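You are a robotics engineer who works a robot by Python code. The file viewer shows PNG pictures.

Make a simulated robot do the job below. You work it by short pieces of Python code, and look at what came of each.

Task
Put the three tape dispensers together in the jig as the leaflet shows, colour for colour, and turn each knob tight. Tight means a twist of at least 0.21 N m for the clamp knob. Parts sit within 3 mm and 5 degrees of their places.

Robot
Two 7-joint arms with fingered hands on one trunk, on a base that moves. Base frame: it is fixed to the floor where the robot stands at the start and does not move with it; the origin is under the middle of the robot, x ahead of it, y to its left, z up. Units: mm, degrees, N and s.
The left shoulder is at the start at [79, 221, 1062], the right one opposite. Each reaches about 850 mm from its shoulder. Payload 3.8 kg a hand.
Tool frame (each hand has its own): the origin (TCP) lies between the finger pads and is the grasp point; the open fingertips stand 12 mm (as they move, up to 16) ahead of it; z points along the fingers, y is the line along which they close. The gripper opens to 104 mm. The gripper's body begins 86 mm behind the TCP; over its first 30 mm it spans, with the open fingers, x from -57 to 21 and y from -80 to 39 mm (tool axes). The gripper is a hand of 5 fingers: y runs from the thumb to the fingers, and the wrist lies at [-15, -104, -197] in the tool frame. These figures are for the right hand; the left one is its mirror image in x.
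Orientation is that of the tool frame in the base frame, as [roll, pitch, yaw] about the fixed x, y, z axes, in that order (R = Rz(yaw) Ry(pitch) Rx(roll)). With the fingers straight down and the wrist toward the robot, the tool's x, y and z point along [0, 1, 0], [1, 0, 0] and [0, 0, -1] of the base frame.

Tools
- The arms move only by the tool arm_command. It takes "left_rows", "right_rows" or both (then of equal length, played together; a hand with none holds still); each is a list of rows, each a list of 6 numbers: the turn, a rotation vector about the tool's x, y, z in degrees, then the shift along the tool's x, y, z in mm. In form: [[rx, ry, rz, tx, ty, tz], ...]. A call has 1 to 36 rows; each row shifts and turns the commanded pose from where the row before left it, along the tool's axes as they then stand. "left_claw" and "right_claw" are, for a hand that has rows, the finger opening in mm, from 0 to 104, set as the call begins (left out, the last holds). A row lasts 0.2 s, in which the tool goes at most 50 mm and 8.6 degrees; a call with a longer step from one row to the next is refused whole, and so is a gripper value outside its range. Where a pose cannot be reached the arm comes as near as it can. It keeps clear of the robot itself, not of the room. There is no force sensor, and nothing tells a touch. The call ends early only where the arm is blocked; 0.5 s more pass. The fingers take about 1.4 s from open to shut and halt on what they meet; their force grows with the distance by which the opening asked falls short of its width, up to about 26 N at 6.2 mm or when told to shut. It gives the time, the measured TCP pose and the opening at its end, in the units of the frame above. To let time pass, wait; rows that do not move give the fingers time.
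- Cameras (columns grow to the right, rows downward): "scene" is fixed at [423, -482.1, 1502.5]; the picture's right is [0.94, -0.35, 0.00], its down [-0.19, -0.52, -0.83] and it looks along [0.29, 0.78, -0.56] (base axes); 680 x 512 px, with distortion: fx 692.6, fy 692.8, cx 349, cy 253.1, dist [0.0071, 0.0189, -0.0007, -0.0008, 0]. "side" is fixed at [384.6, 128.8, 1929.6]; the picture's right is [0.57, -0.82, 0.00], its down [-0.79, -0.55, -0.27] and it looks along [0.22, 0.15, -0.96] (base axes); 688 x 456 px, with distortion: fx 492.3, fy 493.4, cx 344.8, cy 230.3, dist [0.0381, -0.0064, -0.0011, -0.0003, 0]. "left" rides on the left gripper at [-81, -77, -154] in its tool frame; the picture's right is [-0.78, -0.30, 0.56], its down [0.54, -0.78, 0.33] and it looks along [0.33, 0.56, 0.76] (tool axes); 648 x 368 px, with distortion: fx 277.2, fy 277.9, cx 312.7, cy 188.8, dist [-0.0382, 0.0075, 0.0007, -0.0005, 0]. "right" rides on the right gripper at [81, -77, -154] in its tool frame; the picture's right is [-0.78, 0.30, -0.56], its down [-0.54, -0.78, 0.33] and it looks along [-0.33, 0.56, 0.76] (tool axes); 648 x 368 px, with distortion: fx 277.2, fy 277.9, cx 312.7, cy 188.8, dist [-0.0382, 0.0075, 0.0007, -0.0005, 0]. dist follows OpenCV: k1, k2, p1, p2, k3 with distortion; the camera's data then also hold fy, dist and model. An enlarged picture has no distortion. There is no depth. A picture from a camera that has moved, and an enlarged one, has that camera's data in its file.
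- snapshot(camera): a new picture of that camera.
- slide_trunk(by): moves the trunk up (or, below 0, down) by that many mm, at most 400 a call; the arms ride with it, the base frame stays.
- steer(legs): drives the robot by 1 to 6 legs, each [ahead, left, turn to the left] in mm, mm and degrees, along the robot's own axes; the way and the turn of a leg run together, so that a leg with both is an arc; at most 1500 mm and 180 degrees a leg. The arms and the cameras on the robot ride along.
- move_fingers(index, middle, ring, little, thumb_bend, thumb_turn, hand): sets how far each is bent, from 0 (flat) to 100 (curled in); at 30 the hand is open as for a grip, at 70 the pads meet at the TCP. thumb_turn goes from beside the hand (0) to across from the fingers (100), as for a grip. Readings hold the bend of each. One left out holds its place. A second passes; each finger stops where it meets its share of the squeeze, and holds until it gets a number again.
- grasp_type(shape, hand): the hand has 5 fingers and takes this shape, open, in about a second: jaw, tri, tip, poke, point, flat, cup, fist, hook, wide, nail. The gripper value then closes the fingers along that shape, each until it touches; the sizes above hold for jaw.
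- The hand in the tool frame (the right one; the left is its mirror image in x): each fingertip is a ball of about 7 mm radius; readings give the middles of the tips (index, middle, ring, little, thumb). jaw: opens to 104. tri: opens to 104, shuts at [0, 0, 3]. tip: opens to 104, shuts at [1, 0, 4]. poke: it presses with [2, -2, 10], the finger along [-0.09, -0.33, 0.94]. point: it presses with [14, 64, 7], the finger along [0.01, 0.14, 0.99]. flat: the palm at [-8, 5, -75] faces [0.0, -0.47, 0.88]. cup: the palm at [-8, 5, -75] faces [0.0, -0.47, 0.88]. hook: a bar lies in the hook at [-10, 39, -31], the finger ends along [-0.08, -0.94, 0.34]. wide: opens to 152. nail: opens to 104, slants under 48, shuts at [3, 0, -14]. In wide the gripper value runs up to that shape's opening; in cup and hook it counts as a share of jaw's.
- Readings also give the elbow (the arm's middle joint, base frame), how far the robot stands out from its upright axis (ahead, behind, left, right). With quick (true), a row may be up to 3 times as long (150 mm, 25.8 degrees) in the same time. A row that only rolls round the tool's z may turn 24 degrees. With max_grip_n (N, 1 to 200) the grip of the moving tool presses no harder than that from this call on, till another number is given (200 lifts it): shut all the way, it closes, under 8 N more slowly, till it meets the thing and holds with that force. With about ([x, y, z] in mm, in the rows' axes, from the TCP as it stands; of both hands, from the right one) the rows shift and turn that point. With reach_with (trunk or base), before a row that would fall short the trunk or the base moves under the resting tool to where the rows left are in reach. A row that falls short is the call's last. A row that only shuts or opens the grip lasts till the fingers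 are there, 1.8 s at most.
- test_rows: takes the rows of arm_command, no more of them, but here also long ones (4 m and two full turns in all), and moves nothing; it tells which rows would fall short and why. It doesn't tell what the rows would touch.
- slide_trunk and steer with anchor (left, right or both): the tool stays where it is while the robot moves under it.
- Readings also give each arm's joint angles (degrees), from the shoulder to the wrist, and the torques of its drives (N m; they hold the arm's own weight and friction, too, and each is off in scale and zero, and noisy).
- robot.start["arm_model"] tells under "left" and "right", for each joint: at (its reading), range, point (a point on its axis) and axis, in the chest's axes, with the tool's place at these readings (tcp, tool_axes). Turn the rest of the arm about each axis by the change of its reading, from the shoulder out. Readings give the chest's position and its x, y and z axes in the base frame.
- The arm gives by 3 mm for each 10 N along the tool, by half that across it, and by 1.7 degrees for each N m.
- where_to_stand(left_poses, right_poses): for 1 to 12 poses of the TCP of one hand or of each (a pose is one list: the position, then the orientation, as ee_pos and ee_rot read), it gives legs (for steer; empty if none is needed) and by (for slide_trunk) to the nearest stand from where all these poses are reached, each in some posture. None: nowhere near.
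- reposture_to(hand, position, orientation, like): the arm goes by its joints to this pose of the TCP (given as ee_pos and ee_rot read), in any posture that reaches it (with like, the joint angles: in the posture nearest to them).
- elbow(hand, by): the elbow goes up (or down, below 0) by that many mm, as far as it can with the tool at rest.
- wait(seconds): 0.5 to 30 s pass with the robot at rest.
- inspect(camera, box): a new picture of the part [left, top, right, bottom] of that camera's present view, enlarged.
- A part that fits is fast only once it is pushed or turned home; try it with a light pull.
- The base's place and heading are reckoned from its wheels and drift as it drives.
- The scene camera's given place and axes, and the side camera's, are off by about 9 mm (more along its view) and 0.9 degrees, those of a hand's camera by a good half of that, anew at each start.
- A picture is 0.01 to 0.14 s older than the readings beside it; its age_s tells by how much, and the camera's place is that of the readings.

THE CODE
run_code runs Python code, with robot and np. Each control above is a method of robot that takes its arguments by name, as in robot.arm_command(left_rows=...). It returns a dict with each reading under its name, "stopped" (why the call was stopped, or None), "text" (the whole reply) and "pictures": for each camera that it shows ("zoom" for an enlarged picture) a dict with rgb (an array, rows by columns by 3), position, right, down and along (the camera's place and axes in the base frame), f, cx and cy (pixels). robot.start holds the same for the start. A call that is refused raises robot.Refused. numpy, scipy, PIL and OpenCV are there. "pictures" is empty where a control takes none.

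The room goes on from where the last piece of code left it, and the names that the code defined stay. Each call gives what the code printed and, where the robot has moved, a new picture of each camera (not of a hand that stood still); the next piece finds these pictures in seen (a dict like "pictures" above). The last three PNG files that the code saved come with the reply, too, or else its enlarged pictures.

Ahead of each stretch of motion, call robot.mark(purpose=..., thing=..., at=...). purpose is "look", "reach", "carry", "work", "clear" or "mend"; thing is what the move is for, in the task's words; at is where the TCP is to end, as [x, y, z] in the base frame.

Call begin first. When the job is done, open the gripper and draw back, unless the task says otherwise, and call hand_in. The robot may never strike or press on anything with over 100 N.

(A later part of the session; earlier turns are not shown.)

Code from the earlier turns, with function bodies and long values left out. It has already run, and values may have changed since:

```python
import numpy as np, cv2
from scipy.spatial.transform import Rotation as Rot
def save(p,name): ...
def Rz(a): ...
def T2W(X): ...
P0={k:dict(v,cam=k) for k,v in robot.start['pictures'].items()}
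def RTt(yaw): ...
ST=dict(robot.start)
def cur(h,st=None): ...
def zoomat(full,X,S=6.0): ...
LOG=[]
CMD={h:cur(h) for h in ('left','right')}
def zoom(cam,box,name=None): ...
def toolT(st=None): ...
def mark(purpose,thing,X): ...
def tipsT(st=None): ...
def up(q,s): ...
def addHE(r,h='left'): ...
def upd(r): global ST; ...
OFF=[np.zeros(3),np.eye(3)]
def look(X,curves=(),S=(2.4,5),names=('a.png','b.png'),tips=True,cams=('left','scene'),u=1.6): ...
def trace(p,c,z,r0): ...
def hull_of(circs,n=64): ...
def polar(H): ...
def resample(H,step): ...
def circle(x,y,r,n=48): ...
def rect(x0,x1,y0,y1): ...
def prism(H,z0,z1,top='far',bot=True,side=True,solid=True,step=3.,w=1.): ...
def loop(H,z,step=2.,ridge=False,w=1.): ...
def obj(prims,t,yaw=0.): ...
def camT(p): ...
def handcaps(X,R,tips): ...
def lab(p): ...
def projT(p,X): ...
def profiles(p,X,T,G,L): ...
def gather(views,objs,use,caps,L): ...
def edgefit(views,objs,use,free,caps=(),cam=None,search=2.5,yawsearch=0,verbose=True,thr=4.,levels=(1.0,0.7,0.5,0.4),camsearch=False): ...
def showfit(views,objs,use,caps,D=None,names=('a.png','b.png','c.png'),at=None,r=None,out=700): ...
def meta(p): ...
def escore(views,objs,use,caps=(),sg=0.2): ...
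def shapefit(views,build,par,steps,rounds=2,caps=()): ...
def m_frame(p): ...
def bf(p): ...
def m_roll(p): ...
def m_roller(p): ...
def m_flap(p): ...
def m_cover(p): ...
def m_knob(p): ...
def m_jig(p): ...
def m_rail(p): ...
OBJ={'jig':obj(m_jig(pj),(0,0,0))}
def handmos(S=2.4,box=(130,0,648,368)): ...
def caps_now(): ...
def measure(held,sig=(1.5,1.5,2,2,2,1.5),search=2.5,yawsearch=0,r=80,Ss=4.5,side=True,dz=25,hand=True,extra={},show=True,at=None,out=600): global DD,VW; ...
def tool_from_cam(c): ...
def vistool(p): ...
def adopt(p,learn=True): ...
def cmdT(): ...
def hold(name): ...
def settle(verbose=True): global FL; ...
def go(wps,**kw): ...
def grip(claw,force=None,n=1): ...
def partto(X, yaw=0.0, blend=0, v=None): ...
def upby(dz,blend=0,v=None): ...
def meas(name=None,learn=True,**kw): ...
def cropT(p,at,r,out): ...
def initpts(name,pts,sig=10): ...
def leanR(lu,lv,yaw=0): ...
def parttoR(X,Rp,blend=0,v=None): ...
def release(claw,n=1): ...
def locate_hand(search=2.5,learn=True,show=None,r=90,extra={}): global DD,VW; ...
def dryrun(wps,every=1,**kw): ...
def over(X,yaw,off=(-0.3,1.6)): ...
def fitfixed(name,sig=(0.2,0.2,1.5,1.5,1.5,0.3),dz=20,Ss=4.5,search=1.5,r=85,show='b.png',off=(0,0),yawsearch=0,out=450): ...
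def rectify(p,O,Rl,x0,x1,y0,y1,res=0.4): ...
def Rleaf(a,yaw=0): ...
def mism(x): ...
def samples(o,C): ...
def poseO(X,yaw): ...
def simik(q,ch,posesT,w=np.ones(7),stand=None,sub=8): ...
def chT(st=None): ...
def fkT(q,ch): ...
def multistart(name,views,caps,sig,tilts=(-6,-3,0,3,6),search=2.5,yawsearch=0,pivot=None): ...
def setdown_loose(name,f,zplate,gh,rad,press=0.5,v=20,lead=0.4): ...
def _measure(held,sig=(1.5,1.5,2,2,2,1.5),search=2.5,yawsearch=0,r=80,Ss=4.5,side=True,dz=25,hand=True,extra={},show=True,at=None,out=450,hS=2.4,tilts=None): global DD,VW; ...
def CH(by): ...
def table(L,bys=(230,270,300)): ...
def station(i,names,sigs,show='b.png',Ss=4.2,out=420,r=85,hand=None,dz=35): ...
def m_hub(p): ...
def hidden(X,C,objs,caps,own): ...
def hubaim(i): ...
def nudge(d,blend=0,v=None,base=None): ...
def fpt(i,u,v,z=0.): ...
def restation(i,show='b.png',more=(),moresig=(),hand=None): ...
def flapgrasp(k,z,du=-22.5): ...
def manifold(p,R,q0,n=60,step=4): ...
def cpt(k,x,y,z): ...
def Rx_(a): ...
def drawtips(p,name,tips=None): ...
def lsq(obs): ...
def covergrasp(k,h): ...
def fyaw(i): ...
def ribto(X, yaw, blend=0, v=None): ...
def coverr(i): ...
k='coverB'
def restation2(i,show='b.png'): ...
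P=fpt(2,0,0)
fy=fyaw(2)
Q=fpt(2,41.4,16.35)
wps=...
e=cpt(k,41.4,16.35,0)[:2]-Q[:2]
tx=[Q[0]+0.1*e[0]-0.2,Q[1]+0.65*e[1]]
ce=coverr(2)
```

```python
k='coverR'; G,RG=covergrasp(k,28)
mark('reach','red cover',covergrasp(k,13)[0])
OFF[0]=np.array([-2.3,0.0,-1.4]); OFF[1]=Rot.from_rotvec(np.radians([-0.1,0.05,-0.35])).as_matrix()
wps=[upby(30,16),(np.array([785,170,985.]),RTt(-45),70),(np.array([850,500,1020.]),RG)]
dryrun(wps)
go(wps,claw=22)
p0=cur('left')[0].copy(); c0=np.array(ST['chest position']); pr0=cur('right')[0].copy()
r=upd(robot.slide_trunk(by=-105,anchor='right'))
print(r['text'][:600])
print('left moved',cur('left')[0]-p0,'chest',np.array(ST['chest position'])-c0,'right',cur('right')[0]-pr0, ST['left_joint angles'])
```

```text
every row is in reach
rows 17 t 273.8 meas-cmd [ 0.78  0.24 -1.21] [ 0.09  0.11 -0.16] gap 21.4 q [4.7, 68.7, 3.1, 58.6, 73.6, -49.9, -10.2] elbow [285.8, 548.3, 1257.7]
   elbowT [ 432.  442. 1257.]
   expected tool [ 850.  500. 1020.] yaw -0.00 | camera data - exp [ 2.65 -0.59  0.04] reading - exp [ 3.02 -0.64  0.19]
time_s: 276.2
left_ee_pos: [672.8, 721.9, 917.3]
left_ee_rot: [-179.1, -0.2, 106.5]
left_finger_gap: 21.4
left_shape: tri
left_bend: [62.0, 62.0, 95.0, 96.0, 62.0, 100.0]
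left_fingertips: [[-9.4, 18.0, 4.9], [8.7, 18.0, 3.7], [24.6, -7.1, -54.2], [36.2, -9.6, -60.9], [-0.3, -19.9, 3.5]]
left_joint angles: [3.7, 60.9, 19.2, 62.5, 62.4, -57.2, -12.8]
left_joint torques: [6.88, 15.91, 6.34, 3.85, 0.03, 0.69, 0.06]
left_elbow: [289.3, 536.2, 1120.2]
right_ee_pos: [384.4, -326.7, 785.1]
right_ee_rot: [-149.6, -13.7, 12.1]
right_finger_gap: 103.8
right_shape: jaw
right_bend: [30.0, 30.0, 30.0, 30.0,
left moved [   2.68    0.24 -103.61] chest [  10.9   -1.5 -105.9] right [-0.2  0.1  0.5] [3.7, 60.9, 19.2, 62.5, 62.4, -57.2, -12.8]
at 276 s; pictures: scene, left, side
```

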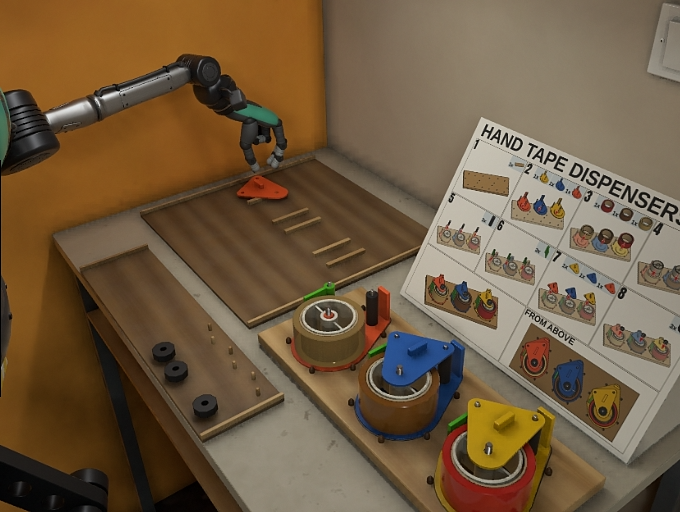

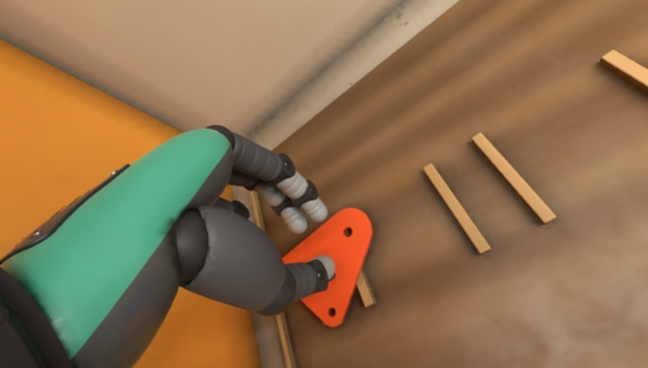

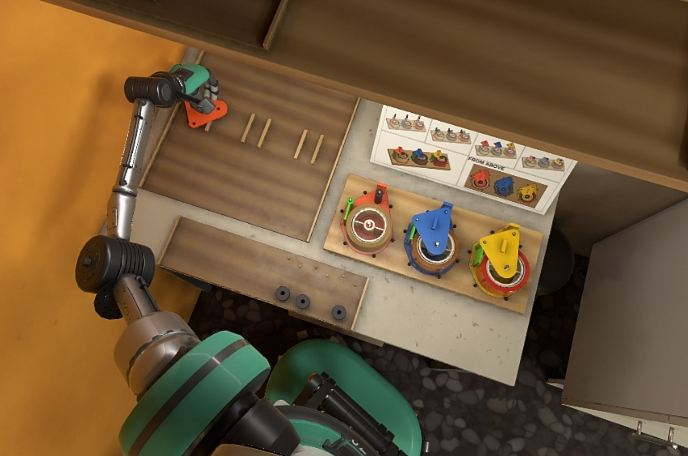

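```python
CMD['left']=(CMD['left'][0]+np.array([2.7,0.2,-103.8]),CMD['left'][1]); settle()
meas(k,sig=(0.1,0.1,0.2,0.2,0.2,0.2),r=75,at=cpt(k,35,18,5),show=False)
G,RG=covergrasp(k,27)
wps=[(G+[0,-3,22],RG,15),(G,RG,0,70)]
dryrun(wps+[(G-[0,0,16],RG)])
go(wps)
meas(k,sig=(0.2,0.2,0.5,0.5,0.5,0.3),r=75,at=cpt(k,35,18,5))
X,R=toolT(); print('rib in tool',R.T@(cpt(k,41.4,16.35,2.9)-X),ST['left_fingertips'])
restation2(2)
```

```text
expected tool [852.65 499.43 916.2 ] yaw -0.00 | camera data - exp [-2.26 -0.4  -1.02] reading - exp [-0.01  0.05  0.19]
no landmarks
fit: inliers 369 of 414 rms 0.09; left/coverR 106 of 110; scene/coverR 157 of 196; side/coverR 106 of 108
   coverR t [874.91 502.42 842.55] yaw 90.00 lean [ 0.19 -0.01] moved [ 0.02  0.02 -0.   -0.02 -0.02  0.11] sd [0.07 0.08 0.09 0.08 0.09 0.09]
   cam [ 0.06 -0.02  0.01  0.43  1.05  0.16] sd [0.13 0.13 0.12 0.56 0.55 0.51]
vision tool [850.85 500.24 915.45] yaw 0.18 tilt [-0.95  0.18] off [-4.25  0.27 -2.15] [ 0.09  0.06 -0.17]
every row is in reach
rows 4 t 277.5 meas-cmd [-1.7  -1.7  -1.88] [ 0.06  0.15 -0.08] gap 21.4 q [21.4, 58.6, 10.8, 39.5, 65.0, -52.9, -30.6] elbow [333.7, 522.9, 1123.9]
   elbowT [ 471.  404. 1123.]
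   expected tool [858.45 543.82 872.51] yaw -0.00 | camera data - exp [ 0.25 -1.08  0.18] reading - exp [ 1.89 -2.62  0.27]
no landmarks
fit: inliers 370 of 475 rms 0.10; left/coverR 125 of 158; scene/coverR 142 of 181; side/coverR 103 of 136
   coverR t [874.88 502.38 842.57] yaw 89.97 lean [ 0.21 -0.01] moved [ 0.    0.01 -0.03 -0.03 -0.03  0.02] sd [0.1  0.11 0.12 0.09 0.12 0.12]
   cam [-0.04  0.01  0.04 -0.33 -0.43 -0.57] sd [0.12 0.13 0.11 0.45 0.44 0.4 ]
vision tool [858.29 542.26 872.06] yaw 0.04 tilt [-1.06 -0.12] off [-3.96 -1.26 -2.6 ] [-0.04  0.08 -0.12]
rib in tool [ 1.58  0.77 26.51] [[-9.4, 18.0, 4.9], [8.7, 18.0, 3.7], [24.6, -7.1, -54.2], [36.2, -9.6, -60.9], [-0.3, -19.9, 3.5]]
fit: inliers 1403 of 1681 rms 0.17; scene/frameB 82 of 94; scene/rollBrown 125 of 146; scene/hub2 62 of 62; scene/rol2 37 of 37; scene/flap2 20 of 20; scene/coverB 112 of 136; side/frameB 92 of 102; side/rollBrown 116 of 145; side/hub2 70 of 73; side/flap2 75 of 76; side/coverB 78 of 140
   frameB t [697.72 -86.99 850.46] yaw -0.35 lean [-0.03  0.1 ] moved [-0.   -0.   -0.01 -0.04 -0.   -0.  ] sd [0.09 0.09 0.12 0.11 0.13 0.16]
   rollBrown t [696.71 -87.04 853.65] yaw 0.00 lean [-0.18  0.59] moved [-0.06 -0.04  0.    0.03 -0.02  0.05] sd [0.14 0.13 0.01 0.12 0.12 0.15]
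   hub2 t [697.39 -87.26 856.15] yaw -90.43 lean [ 0.01 -0.  ] moved [ 0.01 -0.01  0.    0.01  0.04 -0.03] sd [0.16 0.18 0.49 0.19 0.16 0.15]
   rol2 t [773.63 -87.58 853.23] yaw -35.01 lean [0.18 0.06] moved [ 0.03  0.02 -0.   -0.16  0.05 -0.01] sd [0.27 0.28 0.01 0.3  0.27 0.29]
   flap2 t [737.78 -32.14 853.11] yaw 0.51 lean [ 0.   -0.02] moved [ 0.12  0.01  0.04 -0.03  0.15 -0.  ] sd [0.18 0.24 0.24 0.2  0.12 0.23]
   coverB t [698.26 -86.34 905.35] yaw -0.38 lean [0.47 0.44] moved [-0.22  0.21  0.13  0.07  0.09 -0.17] sd [0.2  0.18 0.13 0.1  0.11 0.17]
at 277 s; pictures: scene, left, side, a.png, b.png
```

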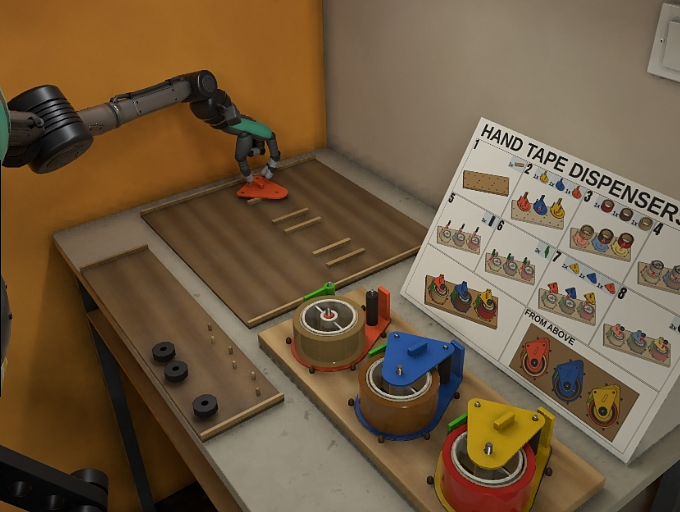

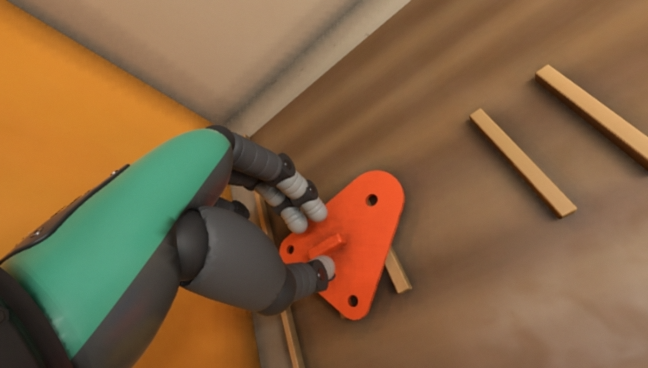

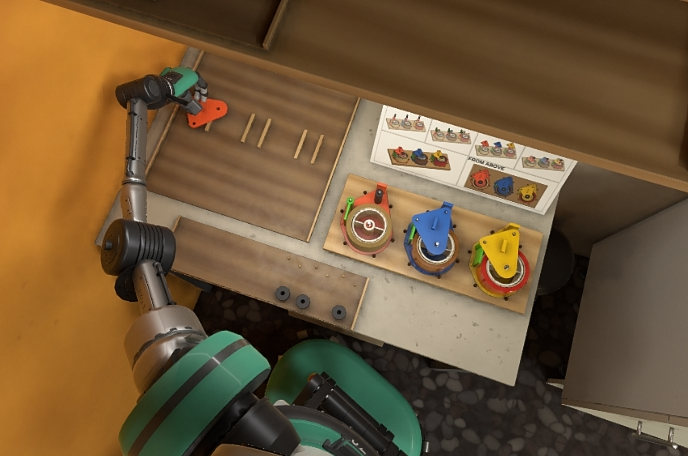

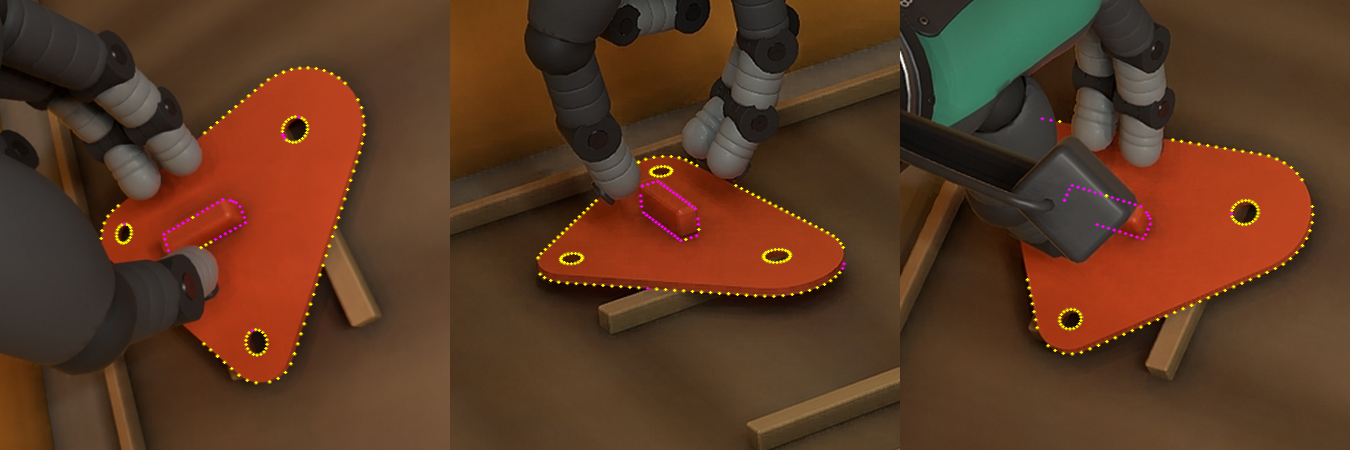

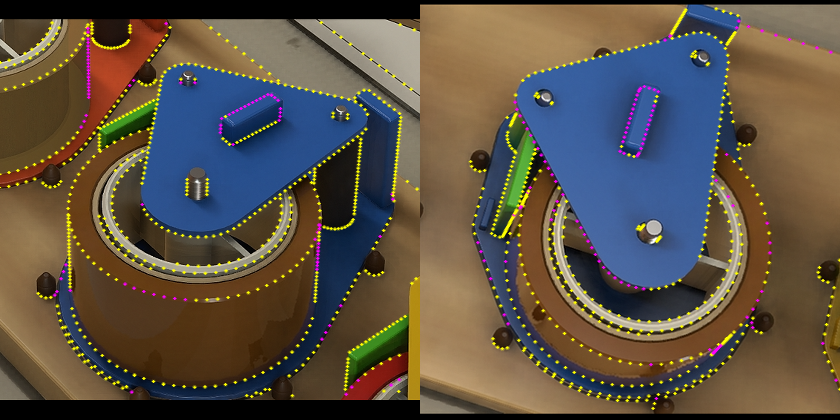

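```python
G,RG=covergrasp(k,13.0)
go([(G+[0,-0.4,0],RG,0,35)],claw=17)
meas(k,sig=(0.3,0.3,1,1,1,0.3),r=75,at=cpt(k,35,18,5))
X,R=toolT(); rib=R.T@(cpt(k,41.4,16.35,2.9)-X); print('rib in tool',rib)
if 12.55<rib[2]<13.6 and abs(rib[1])<2.5:
    grip(0,12)
    meas(k,sig=(2,2,3,2,2,1.0),r=75,at=cpt(k,35,18,5),yawsearch=4,search=3,tilts=(-2,0,2)); hold(k)
    X,R=toolT(); print('rib in tool',R.T@(cpt(k,41.4,16.35,2.9)-X),ST['left_fingertips'])
```

```text
rows 2 t 278.3 meas-cmd [-1.62 -0.83 -2.06] [-0.07  0.18  0.  ] gap 17.4 q [24.8, 57.4, 9.6, 34.9, 64.7, -51.5, -33.9] elbow [344.4, 519.3, 1121.3]
   elbowT [ 480.  398. 1120.]
   expected tool [858.45 543.39 858.54] yaw -0.03 | camera data - exp [1.89 0.21 1.  ] reading - exp [ 2.36 -0.25  0.55]
no landmarks
fit: inliers 334 of 377 rms 0.09; left/coverR 117 of 132; scene/coverR 119 of 132; side/coverR 98 of 113
   coverR t [875.91 501.26 842.56] yaw 86.30 lean [ 0.23 -0.03] moved [ 0.01  0.02 -3.67  1.03 -1.12 -0.01] sd [0.12 0.13 0.15 0.1  0.13 0.12]
   cam [ 0.01  0.05  0.06 -1.3   0.5  -1.1 ] sd [0.13 0.13 0.12 0.42 0.43 0.41]
vision tool [858.82 544.21 858.38] yaw 0.11 tilt [-1.08 -0.13] off [-3.83 -0.38 -2.76] [-0.18  0.13  0.02]
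rib in tool [-0.55  3.7  12.77]
at 278 s; pictures: scene, left, side, a.png
```

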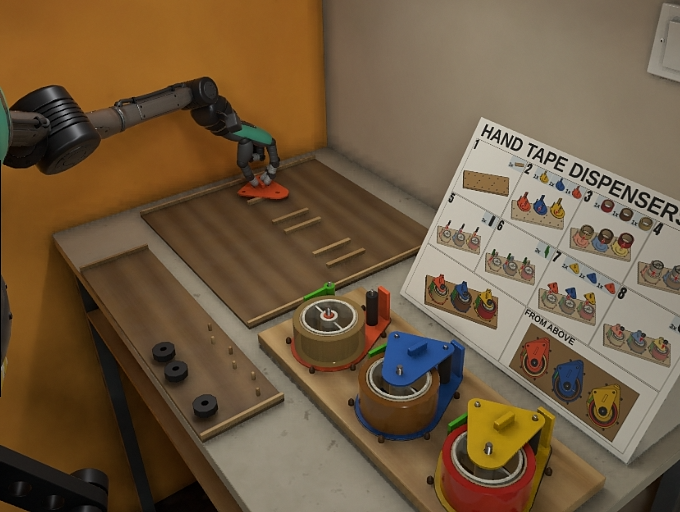

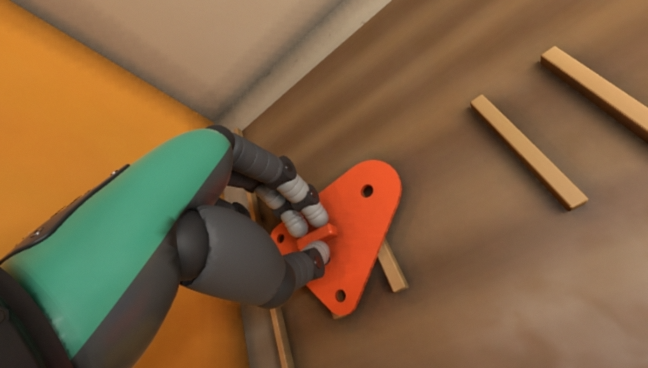

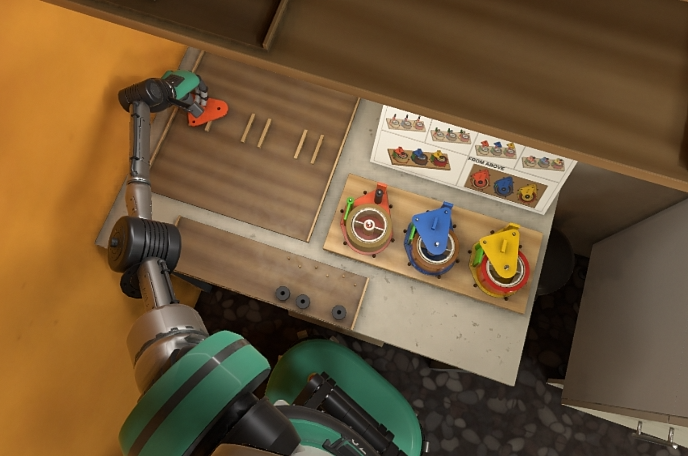

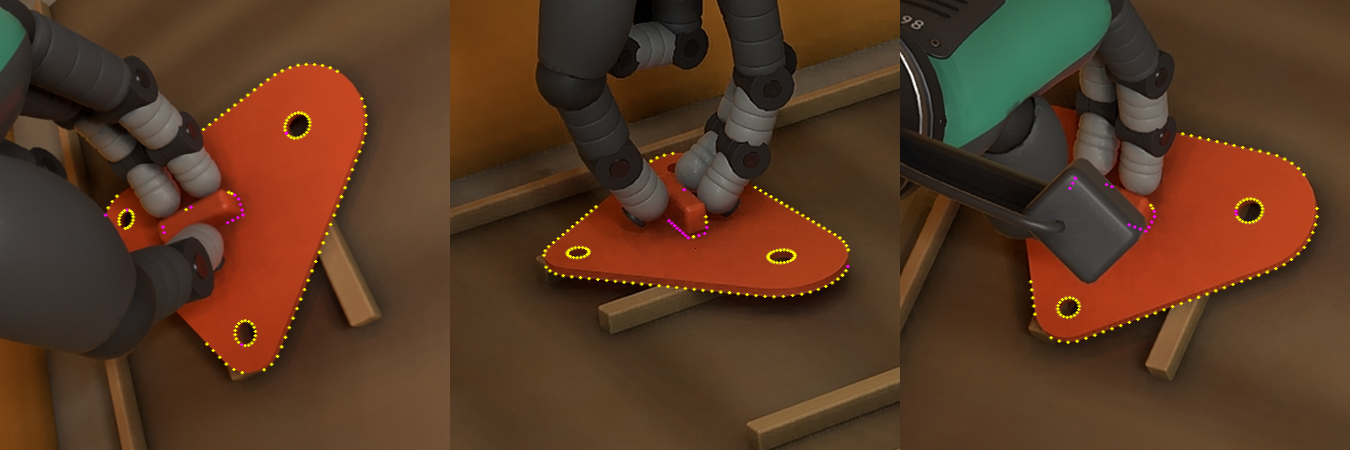

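```python
print(ST['left_fingertips'],ST['left_bend'],ST['left_joint torques'],LOG[-2]['left_joint torques'])
drawtips(zoomat(P0['scene'],T2W(cpt(k,41.4,16.35,8)),12),'a.png'); save(zoom('left',[250,185,400,300]),'b.png')
```

```text
[[-7.7, 12.3, 2.7], [9.2, 14.2, 2.4], [25.4, -7.3, -58.0], [36.2, -7.9, -63.8], [-1.5, -8.0, 0.6]] [67.0, 66.0, 97.0, 97.0, 65.0, 100.0] [7.28, 15.64, 4.11, 4.92, 0.26, 0.55, 0.09] [7.09, 15.2, 4.24, 4.78, 0.19, 0.62, 0.06]
at 278 s; pictures: a.png, b.png
```

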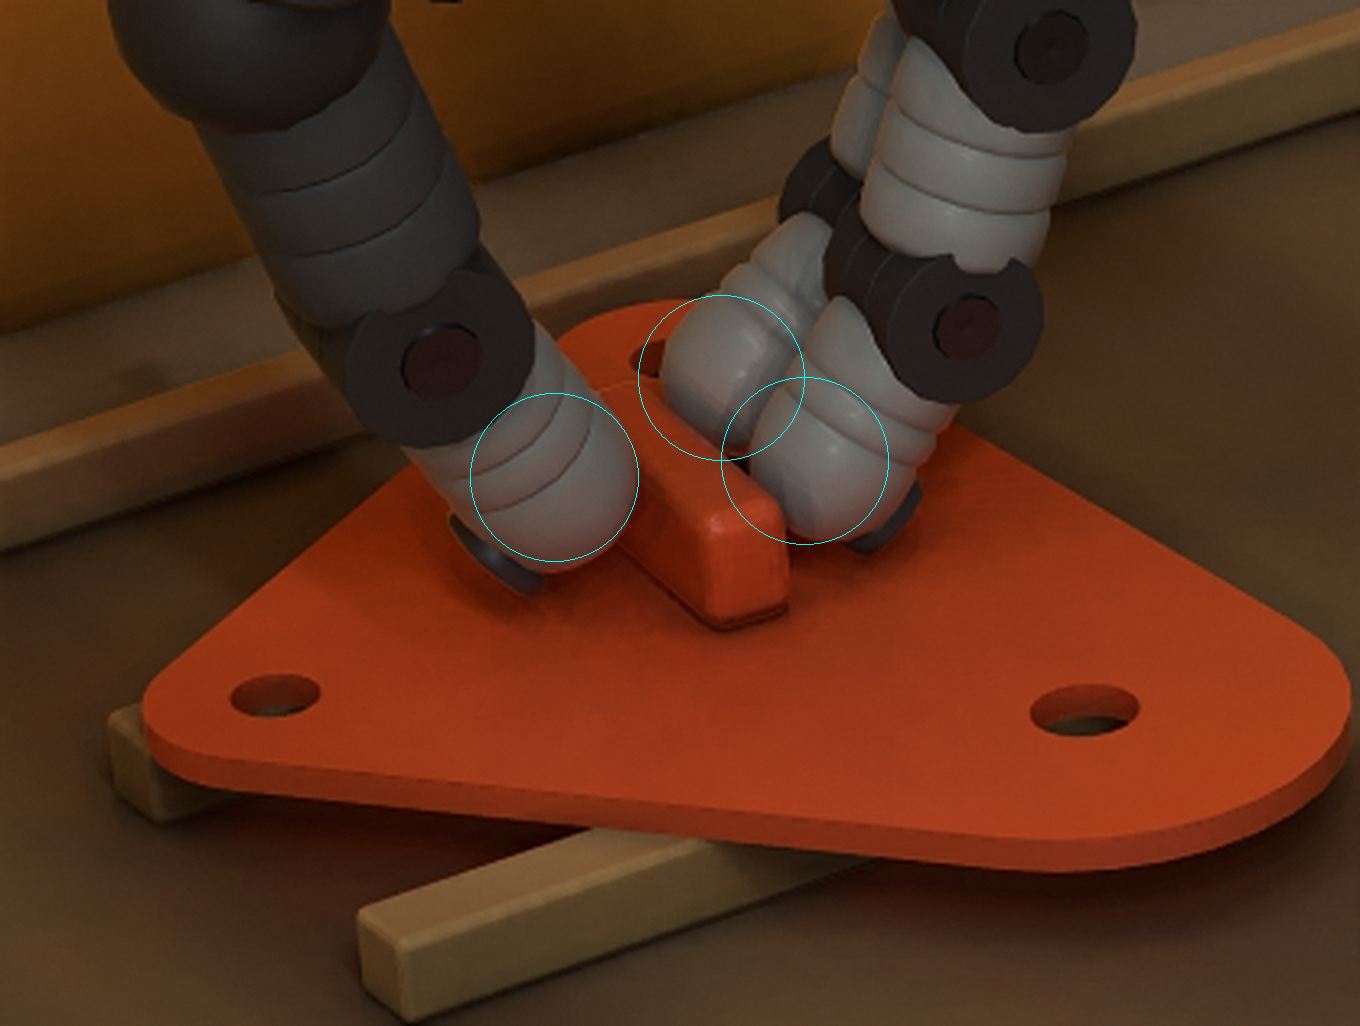

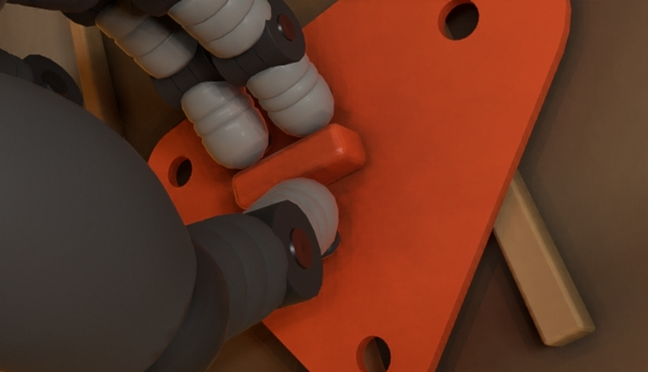

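```python
grip(0,12)
meas(k,sig=(2,2,3,2,2,1.0),r=75,at=cpt(k,35,18,5),yawsearch=4,search=3,tilts=(-2,0,2)); hold(k)
X,R=toolT(); print('rib in tool',R.T@(cpt(k,41.4,16.35,2.9)-X),ST['left_fingertips'])
drawtips(zoomat(P0['scene'],T2W(cpt(k,41.4,16.35,8)),12),'b.png')
```

```text
gap 3.3 tips [[-8.6, 8.0, 4.1], [9.4, 10.1, 3.9]] [0.4, -9.5, 3.0] t 279.9
   expected tool [858.82 544.21 858.38] yaw 0.11 | camera data - exp [ 1.6  -0.58  1.4 ] reading - exp [ 2.04 -0.87  1.  ]
no landmarks
fit: inliers 328 of 367 rms 0.09; left/coverR 113 of 130; scene/coverR 116 of 127; side/coverR 99 of 110
   coverR t [873.38 501.71 842.77] yaw 86.11 lean [0.92 0.01] moved [-0.08 -0.   -0.04 -0.06 -0.07  0.09] sd [0.16 0.16 0.17 0.11 0.14 0.14]
   cam [ 0.02  0.06  0.02 -1.22  0.67 -1.1 ] sd [0.13 0.13 0.12 0.43 0.43 0.4 ]
vision tool [859.02 544.37 858.64] yaw 0.07 tilt [-1.06 -0.11] off [-3.69 -0.17 -2.5 ] [-0.16  0.11 -0.02]
in hand [-42.65  14.6   15.68]
rib in tool [-0.23  1.14 12.74] [[-8.6, 8.0, 4.1], [9.4, 10.1, 3.9], [24.7, -6.4, -61.3], [35.9, -7.2, -67.4], [0.4, -9.5, 3.0]]
at 280 s; pictures: scene, left, side, a.png, b.png
```

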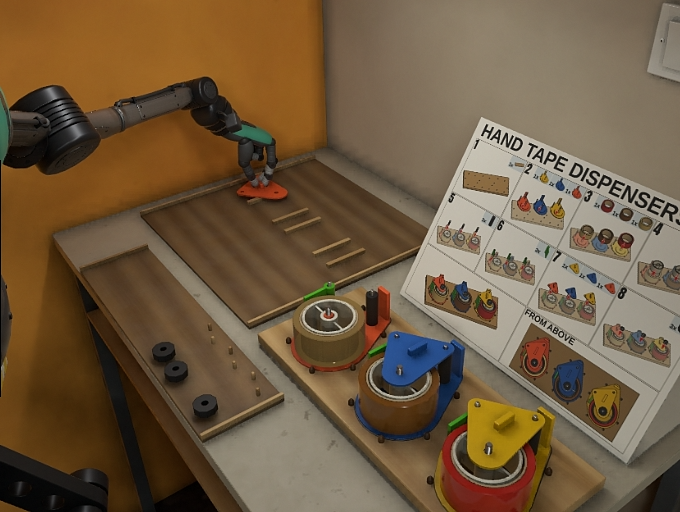

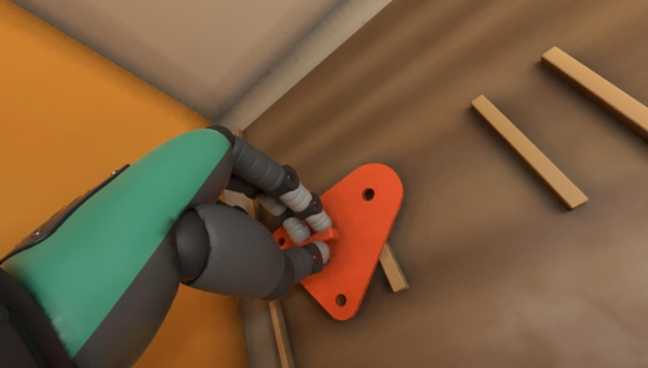

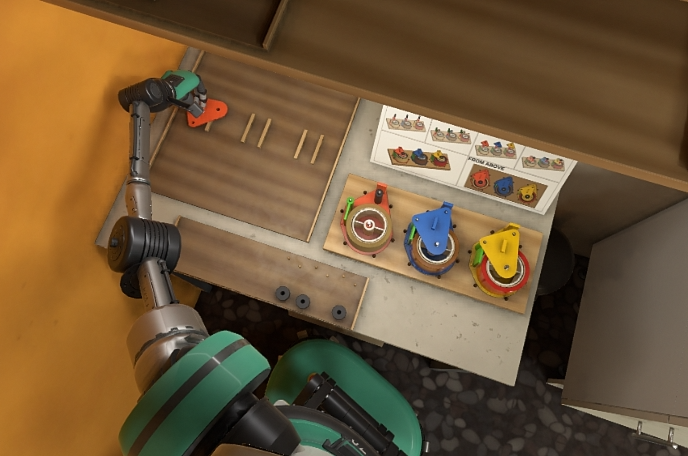

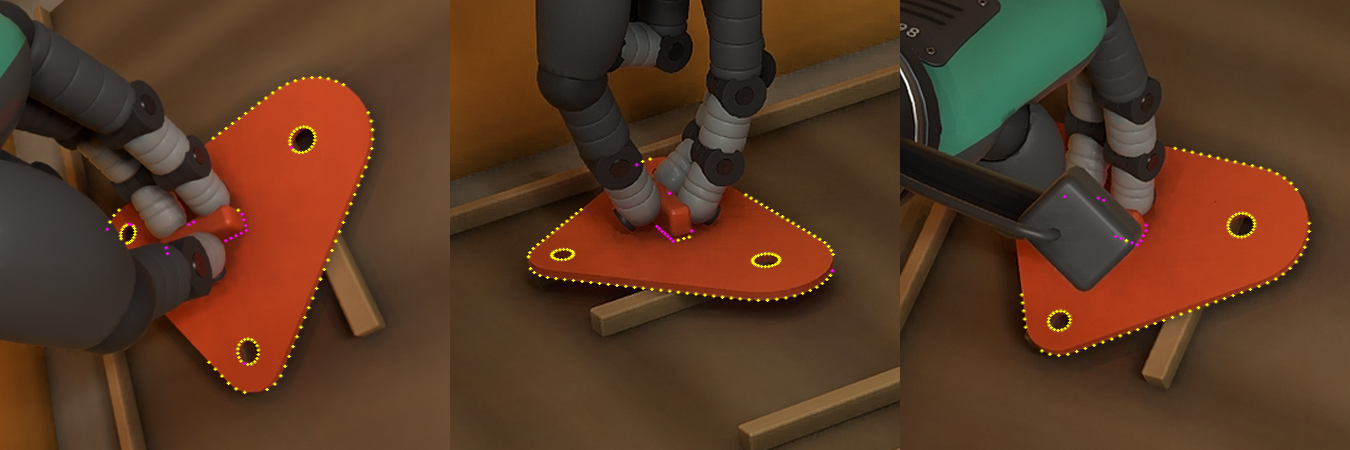

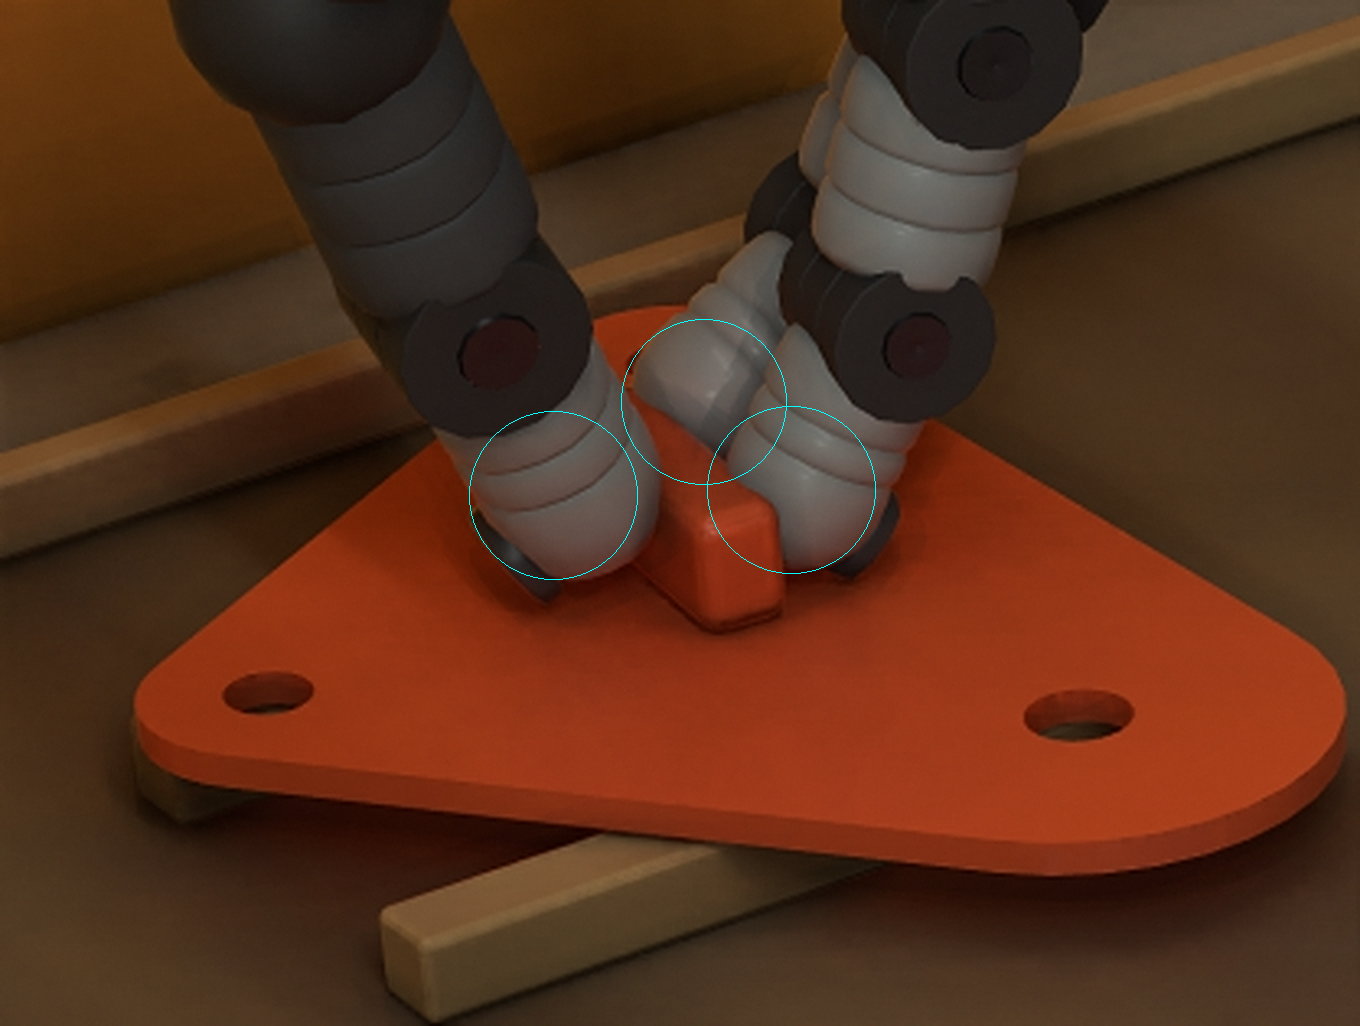

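```python
P=fpt(1,0,0); fy=fyaw(1); Q=fpt(1,41.4,16.35)
mark('carry','red cover',partto([P[0],P[1],905.5],fy)[0])
OFF[0]=np.array([-4.2,0.0,-2.6]); OFF[1]=Rot.from_rotvec(np.radians([-0.2,0.1,-0.05])).as_matrix()
wps=[upby(40,22),ribto([825,450,935],76,40),ribto([770,270,945],35,60),ribto([Q[0]+2,Q[1]+22,943],fy+2,16),partto([P[0],P[1],925],fy,0,55)]
dryrun(wps+[partto([P[0],P[1],904.7],fy)])
go(wps)
meas(k,sig=(3,3,3,2,2,1.5),r=75,at=fpt(1,35,15,920),yawsearch=4,search=3,tilts=(-3,0,3))
print(coverr(1))
```

```text
every row is in reach
rows 16 t 283.6 meas-cmd [-4.97 -0.76 -3.36] [ 0.12 -0.32 -0.14] gap 3.3 q [22.6, 50.3, -14.6, 98.6, 80.5, -78.0, -47.3] elbow [347.6, 488.0, 1079.6]
   elbowT [ 475.  367. 1079.]
   expected tool [737.21  80.37 940.64] yaw -86.02 | camera data - exp [-2.14  2.13 -0.52] reading - exp [-0.95 -0.51 -0.76]
fit: inliers 2283 of 2786 rms 0.17; left/coverR 124 of 140; scene/coverR 141 of 149; side/coverR 69 of 94
   coverR t [693.89  65.23 923.17] yaw -0.17 lean [-1.25 -3.05] moved [ 0.01  0.02 -0.01 -0.01  0.01  0.  ] sd [0.16 0.13 0.1  0.08 0.07 0.1 ]
   cam [-0.01  0.01 -0.    0.04  0.04 -0.04] sd [0.02 0.03 0.01 0.13 0.08 0.13]
vision tool [735.17  82.19 940.73] yaw -86.17 tilt [0.12 0.07] off [-6.67  1.17 -2.51] [-0.2  -0.15 -0.21]
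in hand [-42.36  14.19  17.45]
[array([ -1.76,   2.35, 923.17]), array([ -1.77,   2.09, 924.82]), array([ -1.64,   2.13, 926.95])]
at 284 s; pictures: scene, left, side, a.png
```

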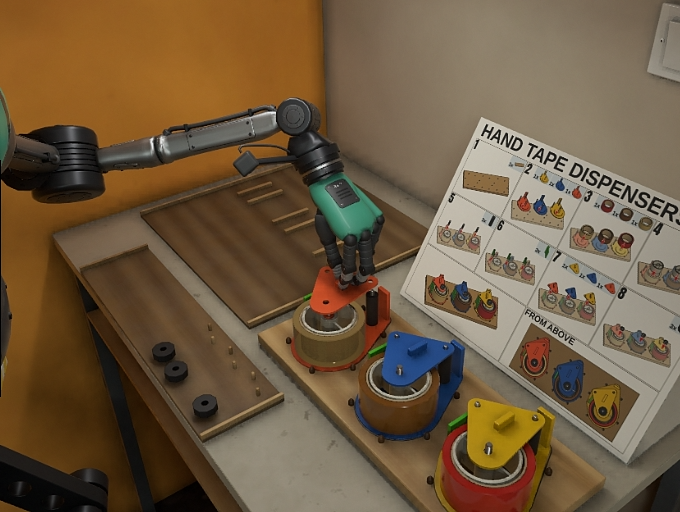

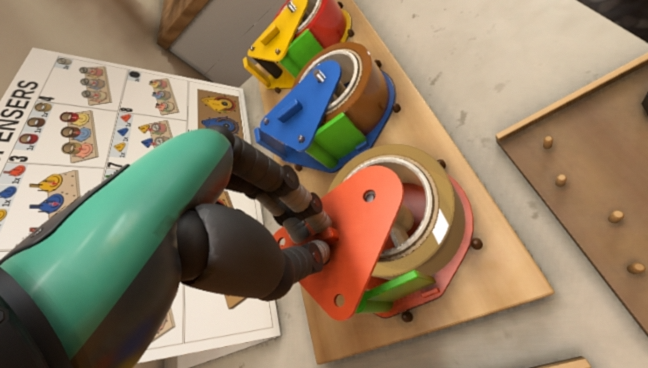

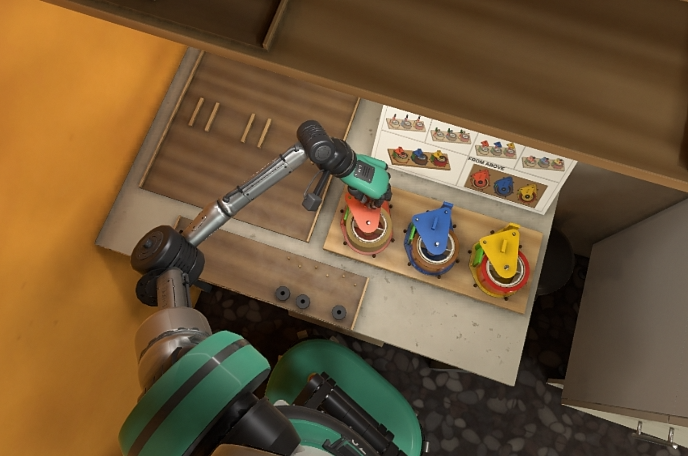

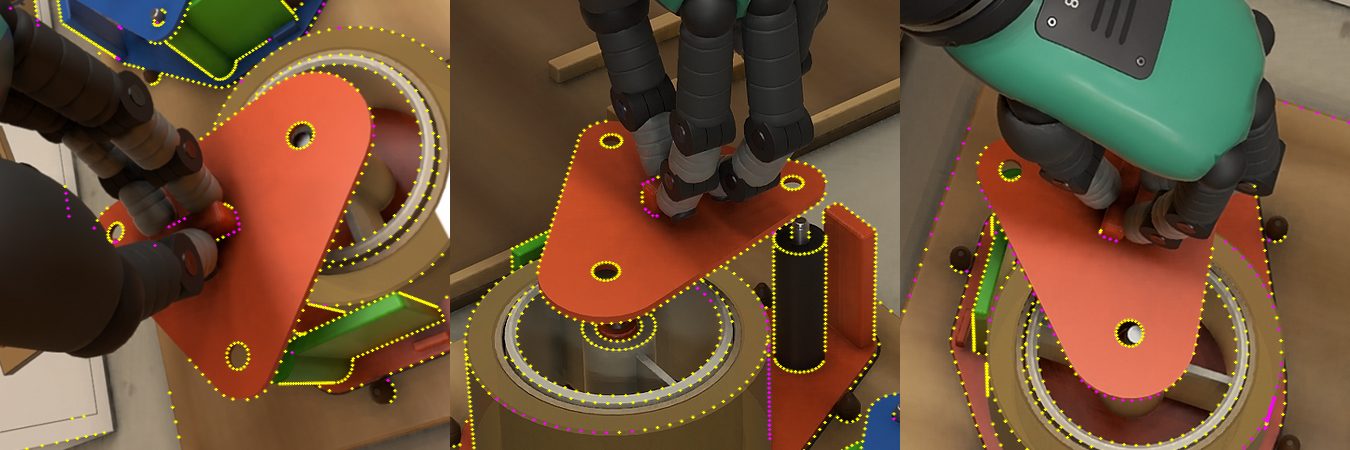

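```python
e=cpt(k,41.4,16.35,0)[:2]-Q[:2]; print(e)
go([ribto([Q[0]+0.3*e[0],Q[1]+0.15*e[1],921.5],fy,0,20)])
meas(k,sig=(1.5,1.5,2,1.5,1.5,1.5),r=75,at=fpt(1,35,15,920))
print(coverr(1))
```

```text
[-1.73  2.18]
rows 2 t 284.5 meas-cmd [-4.14 -1.22 -3.05] [ 0.13 -0.16 -0.38] gap 3.0 q [21.8, 49.3, -13.4, 96.3, 83.1, -77.3, -49.7] elbow [345.8, 486.1, 1078.1]
   elbowT [ 472.  366. 1077.]
   expected tool [736.72  81.18 937.23] yaw -85.97 | camera data - exp [ 0.75 -0.93 -0.6 ] reading - exp [ 1.75 -3.01 -0.54]
fit: inliers 2256 of 2785 rms 0.18; left/coverR 117 of 128; scene/coverR 132 of 139; side/coverR 69 of 82
   coverR t [695.41  63.74 921.02] yaw -0.91 lean [-0.04  1.37] moved [-1.37 -0.05 -0.93  0.29  0.53 -0.48] sd [0.15 0.13 0.1  0.08 0.08 0.1 ]
   cam [-0.02  0.02 -0.    0.05  0.05 -0.07] sd [0.02 0.03 0.01 0.13 0.08 0.14]
vision tool [737.32  80.9  936.51] yaw -86.04 tilt [-1.17 -2.93] off [-6.01  1.08 -3.23] [-0.16 -0.08 -0.28]
in hand [-42.6   13.45  17.2 ]
[array([ -0.23,   0.86, 921.02]), array([ -0.24,  -0.38, 921.11]), array([  0.66,   0.19, 919.76])]
at 284 s; pictures: scene, left, side, a.png
```

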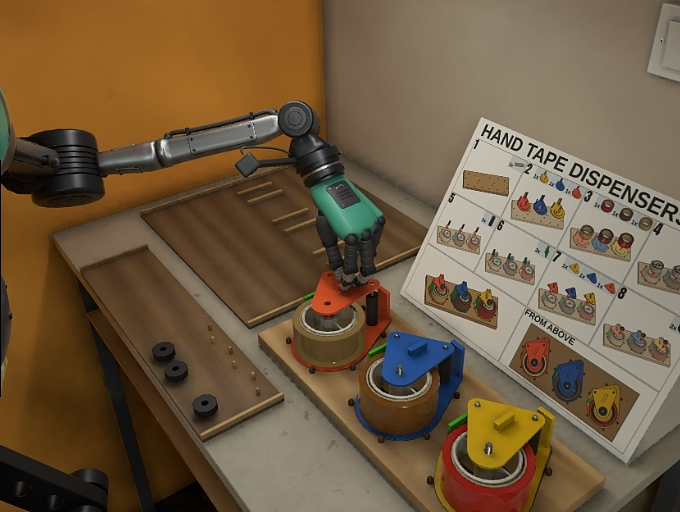

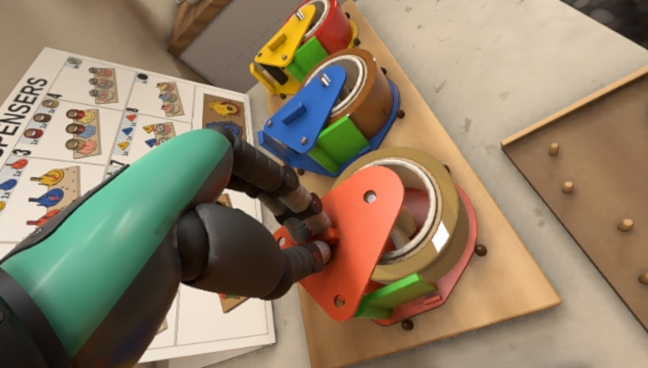

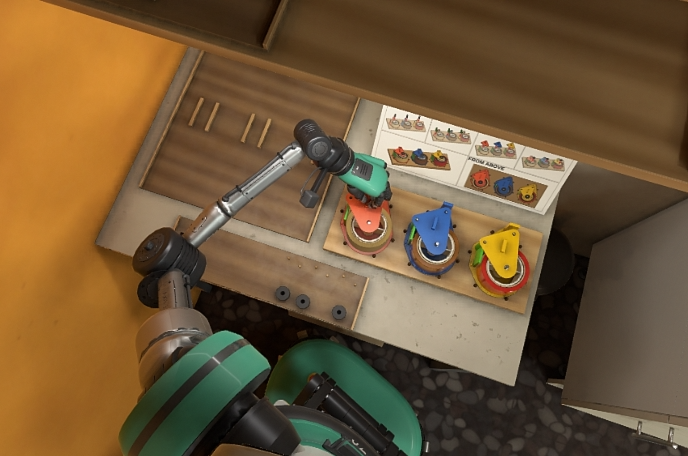

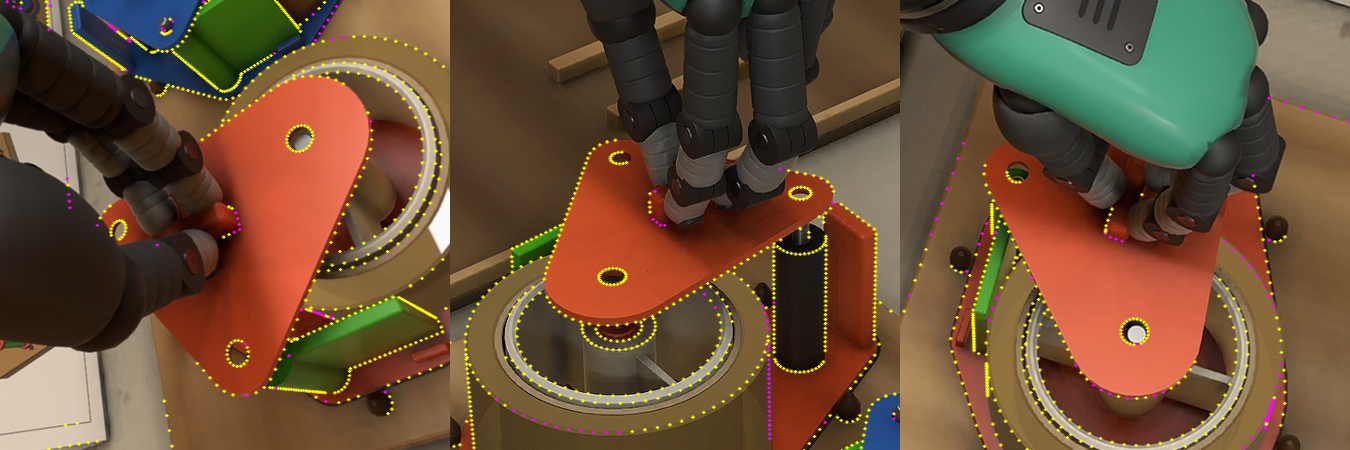

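```python
e=cpt(k,41.4,16.35,0)[:2]-Q[:2]; print(e)
Rp=leanR(0,0.4,fy)
def ribtoR(X,Rp,blend=0,v=None): return parttoR(np.array(X,float)-Rp@np.array([41.4,16.35,0]),Rp,blend,v)
go([ribtoR([Q[0],Q[1]-0.1,919.5],Rp,0,14),ribtoR([Q[0],Q[1]-0.1,914.7],Rp,0,14)])
meas(k,sig=(1.5,1.5,2,1.5,1.5,2),r=75,at=fpt(1,35,15,914),extra={'frameR':(0.1,0.1,0.3,0.3,0.3,0.2)})
print(coverr(1))
```

```text
[0.03 0.18]
rows 2 t 285.2 meas-cmd [-2.86 -0.19 -3.89] [-0.17 -0.14 -0.33] gap 3.0 q [21.7, 49.1, -14.0, 96.1, 81.9, -76.6, -48.7] elbow [349.1, 485.7, 1075.6]
   elbowT [ 475.  364. 1075.]
   expected tool [737.28  80.36 930.55] yaw -85.11 | camera data - exp [-0.19 -0.29  0.08] reading - exp [ 2.67 -2.11 -0.67]
fit: inliers 2246 of 2751 rms 0.17; left/frameR 30 of 30; left/coverR 116 of 127; scene/frameR 50 of 50; scene/coverR 135 of 141; side/frameR 38 of 39; side/coverR 67 of 79
   coverR t [696.6   62.54 915.04] yaw 0.07 lean [-0.03  0.72] moved [-0.32 -0.03  0.05  0.96 -0.24  0.23] sd [0.16 0.13 0.1  0.08 0.07 0.1 ]
   frameR t [695.56  62.93 850.4 ] yaw -0.02 lean [0.05 0.1 ] moved [-0.01  0.   -0.05 -0.08  0.05 -0.06] sd [0.1  0.09 0.14 0.13 0.11 0.16]
   cam [-0.02  0.01 -0.    0.02  0.04 -0.1 ] sd [0.02 0.03 0.01 0.12 0.08 0.13]
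vision tool [738.25  80.21 930.64] yaw -85.04 tilt [-1.22 -2.27] off [-5.04  1.21 -3.14] [-0.45 -0.14 -0.21]
in hand [-42.61  13.4   17.16]
[array([  1.04,  -0.39, 915.04]), array([  1.04,  -0.26, 915.08]), array([  0.95,  -0.32, 914.37])]
at 285 s; pictures: scene, left, side, a.png
```

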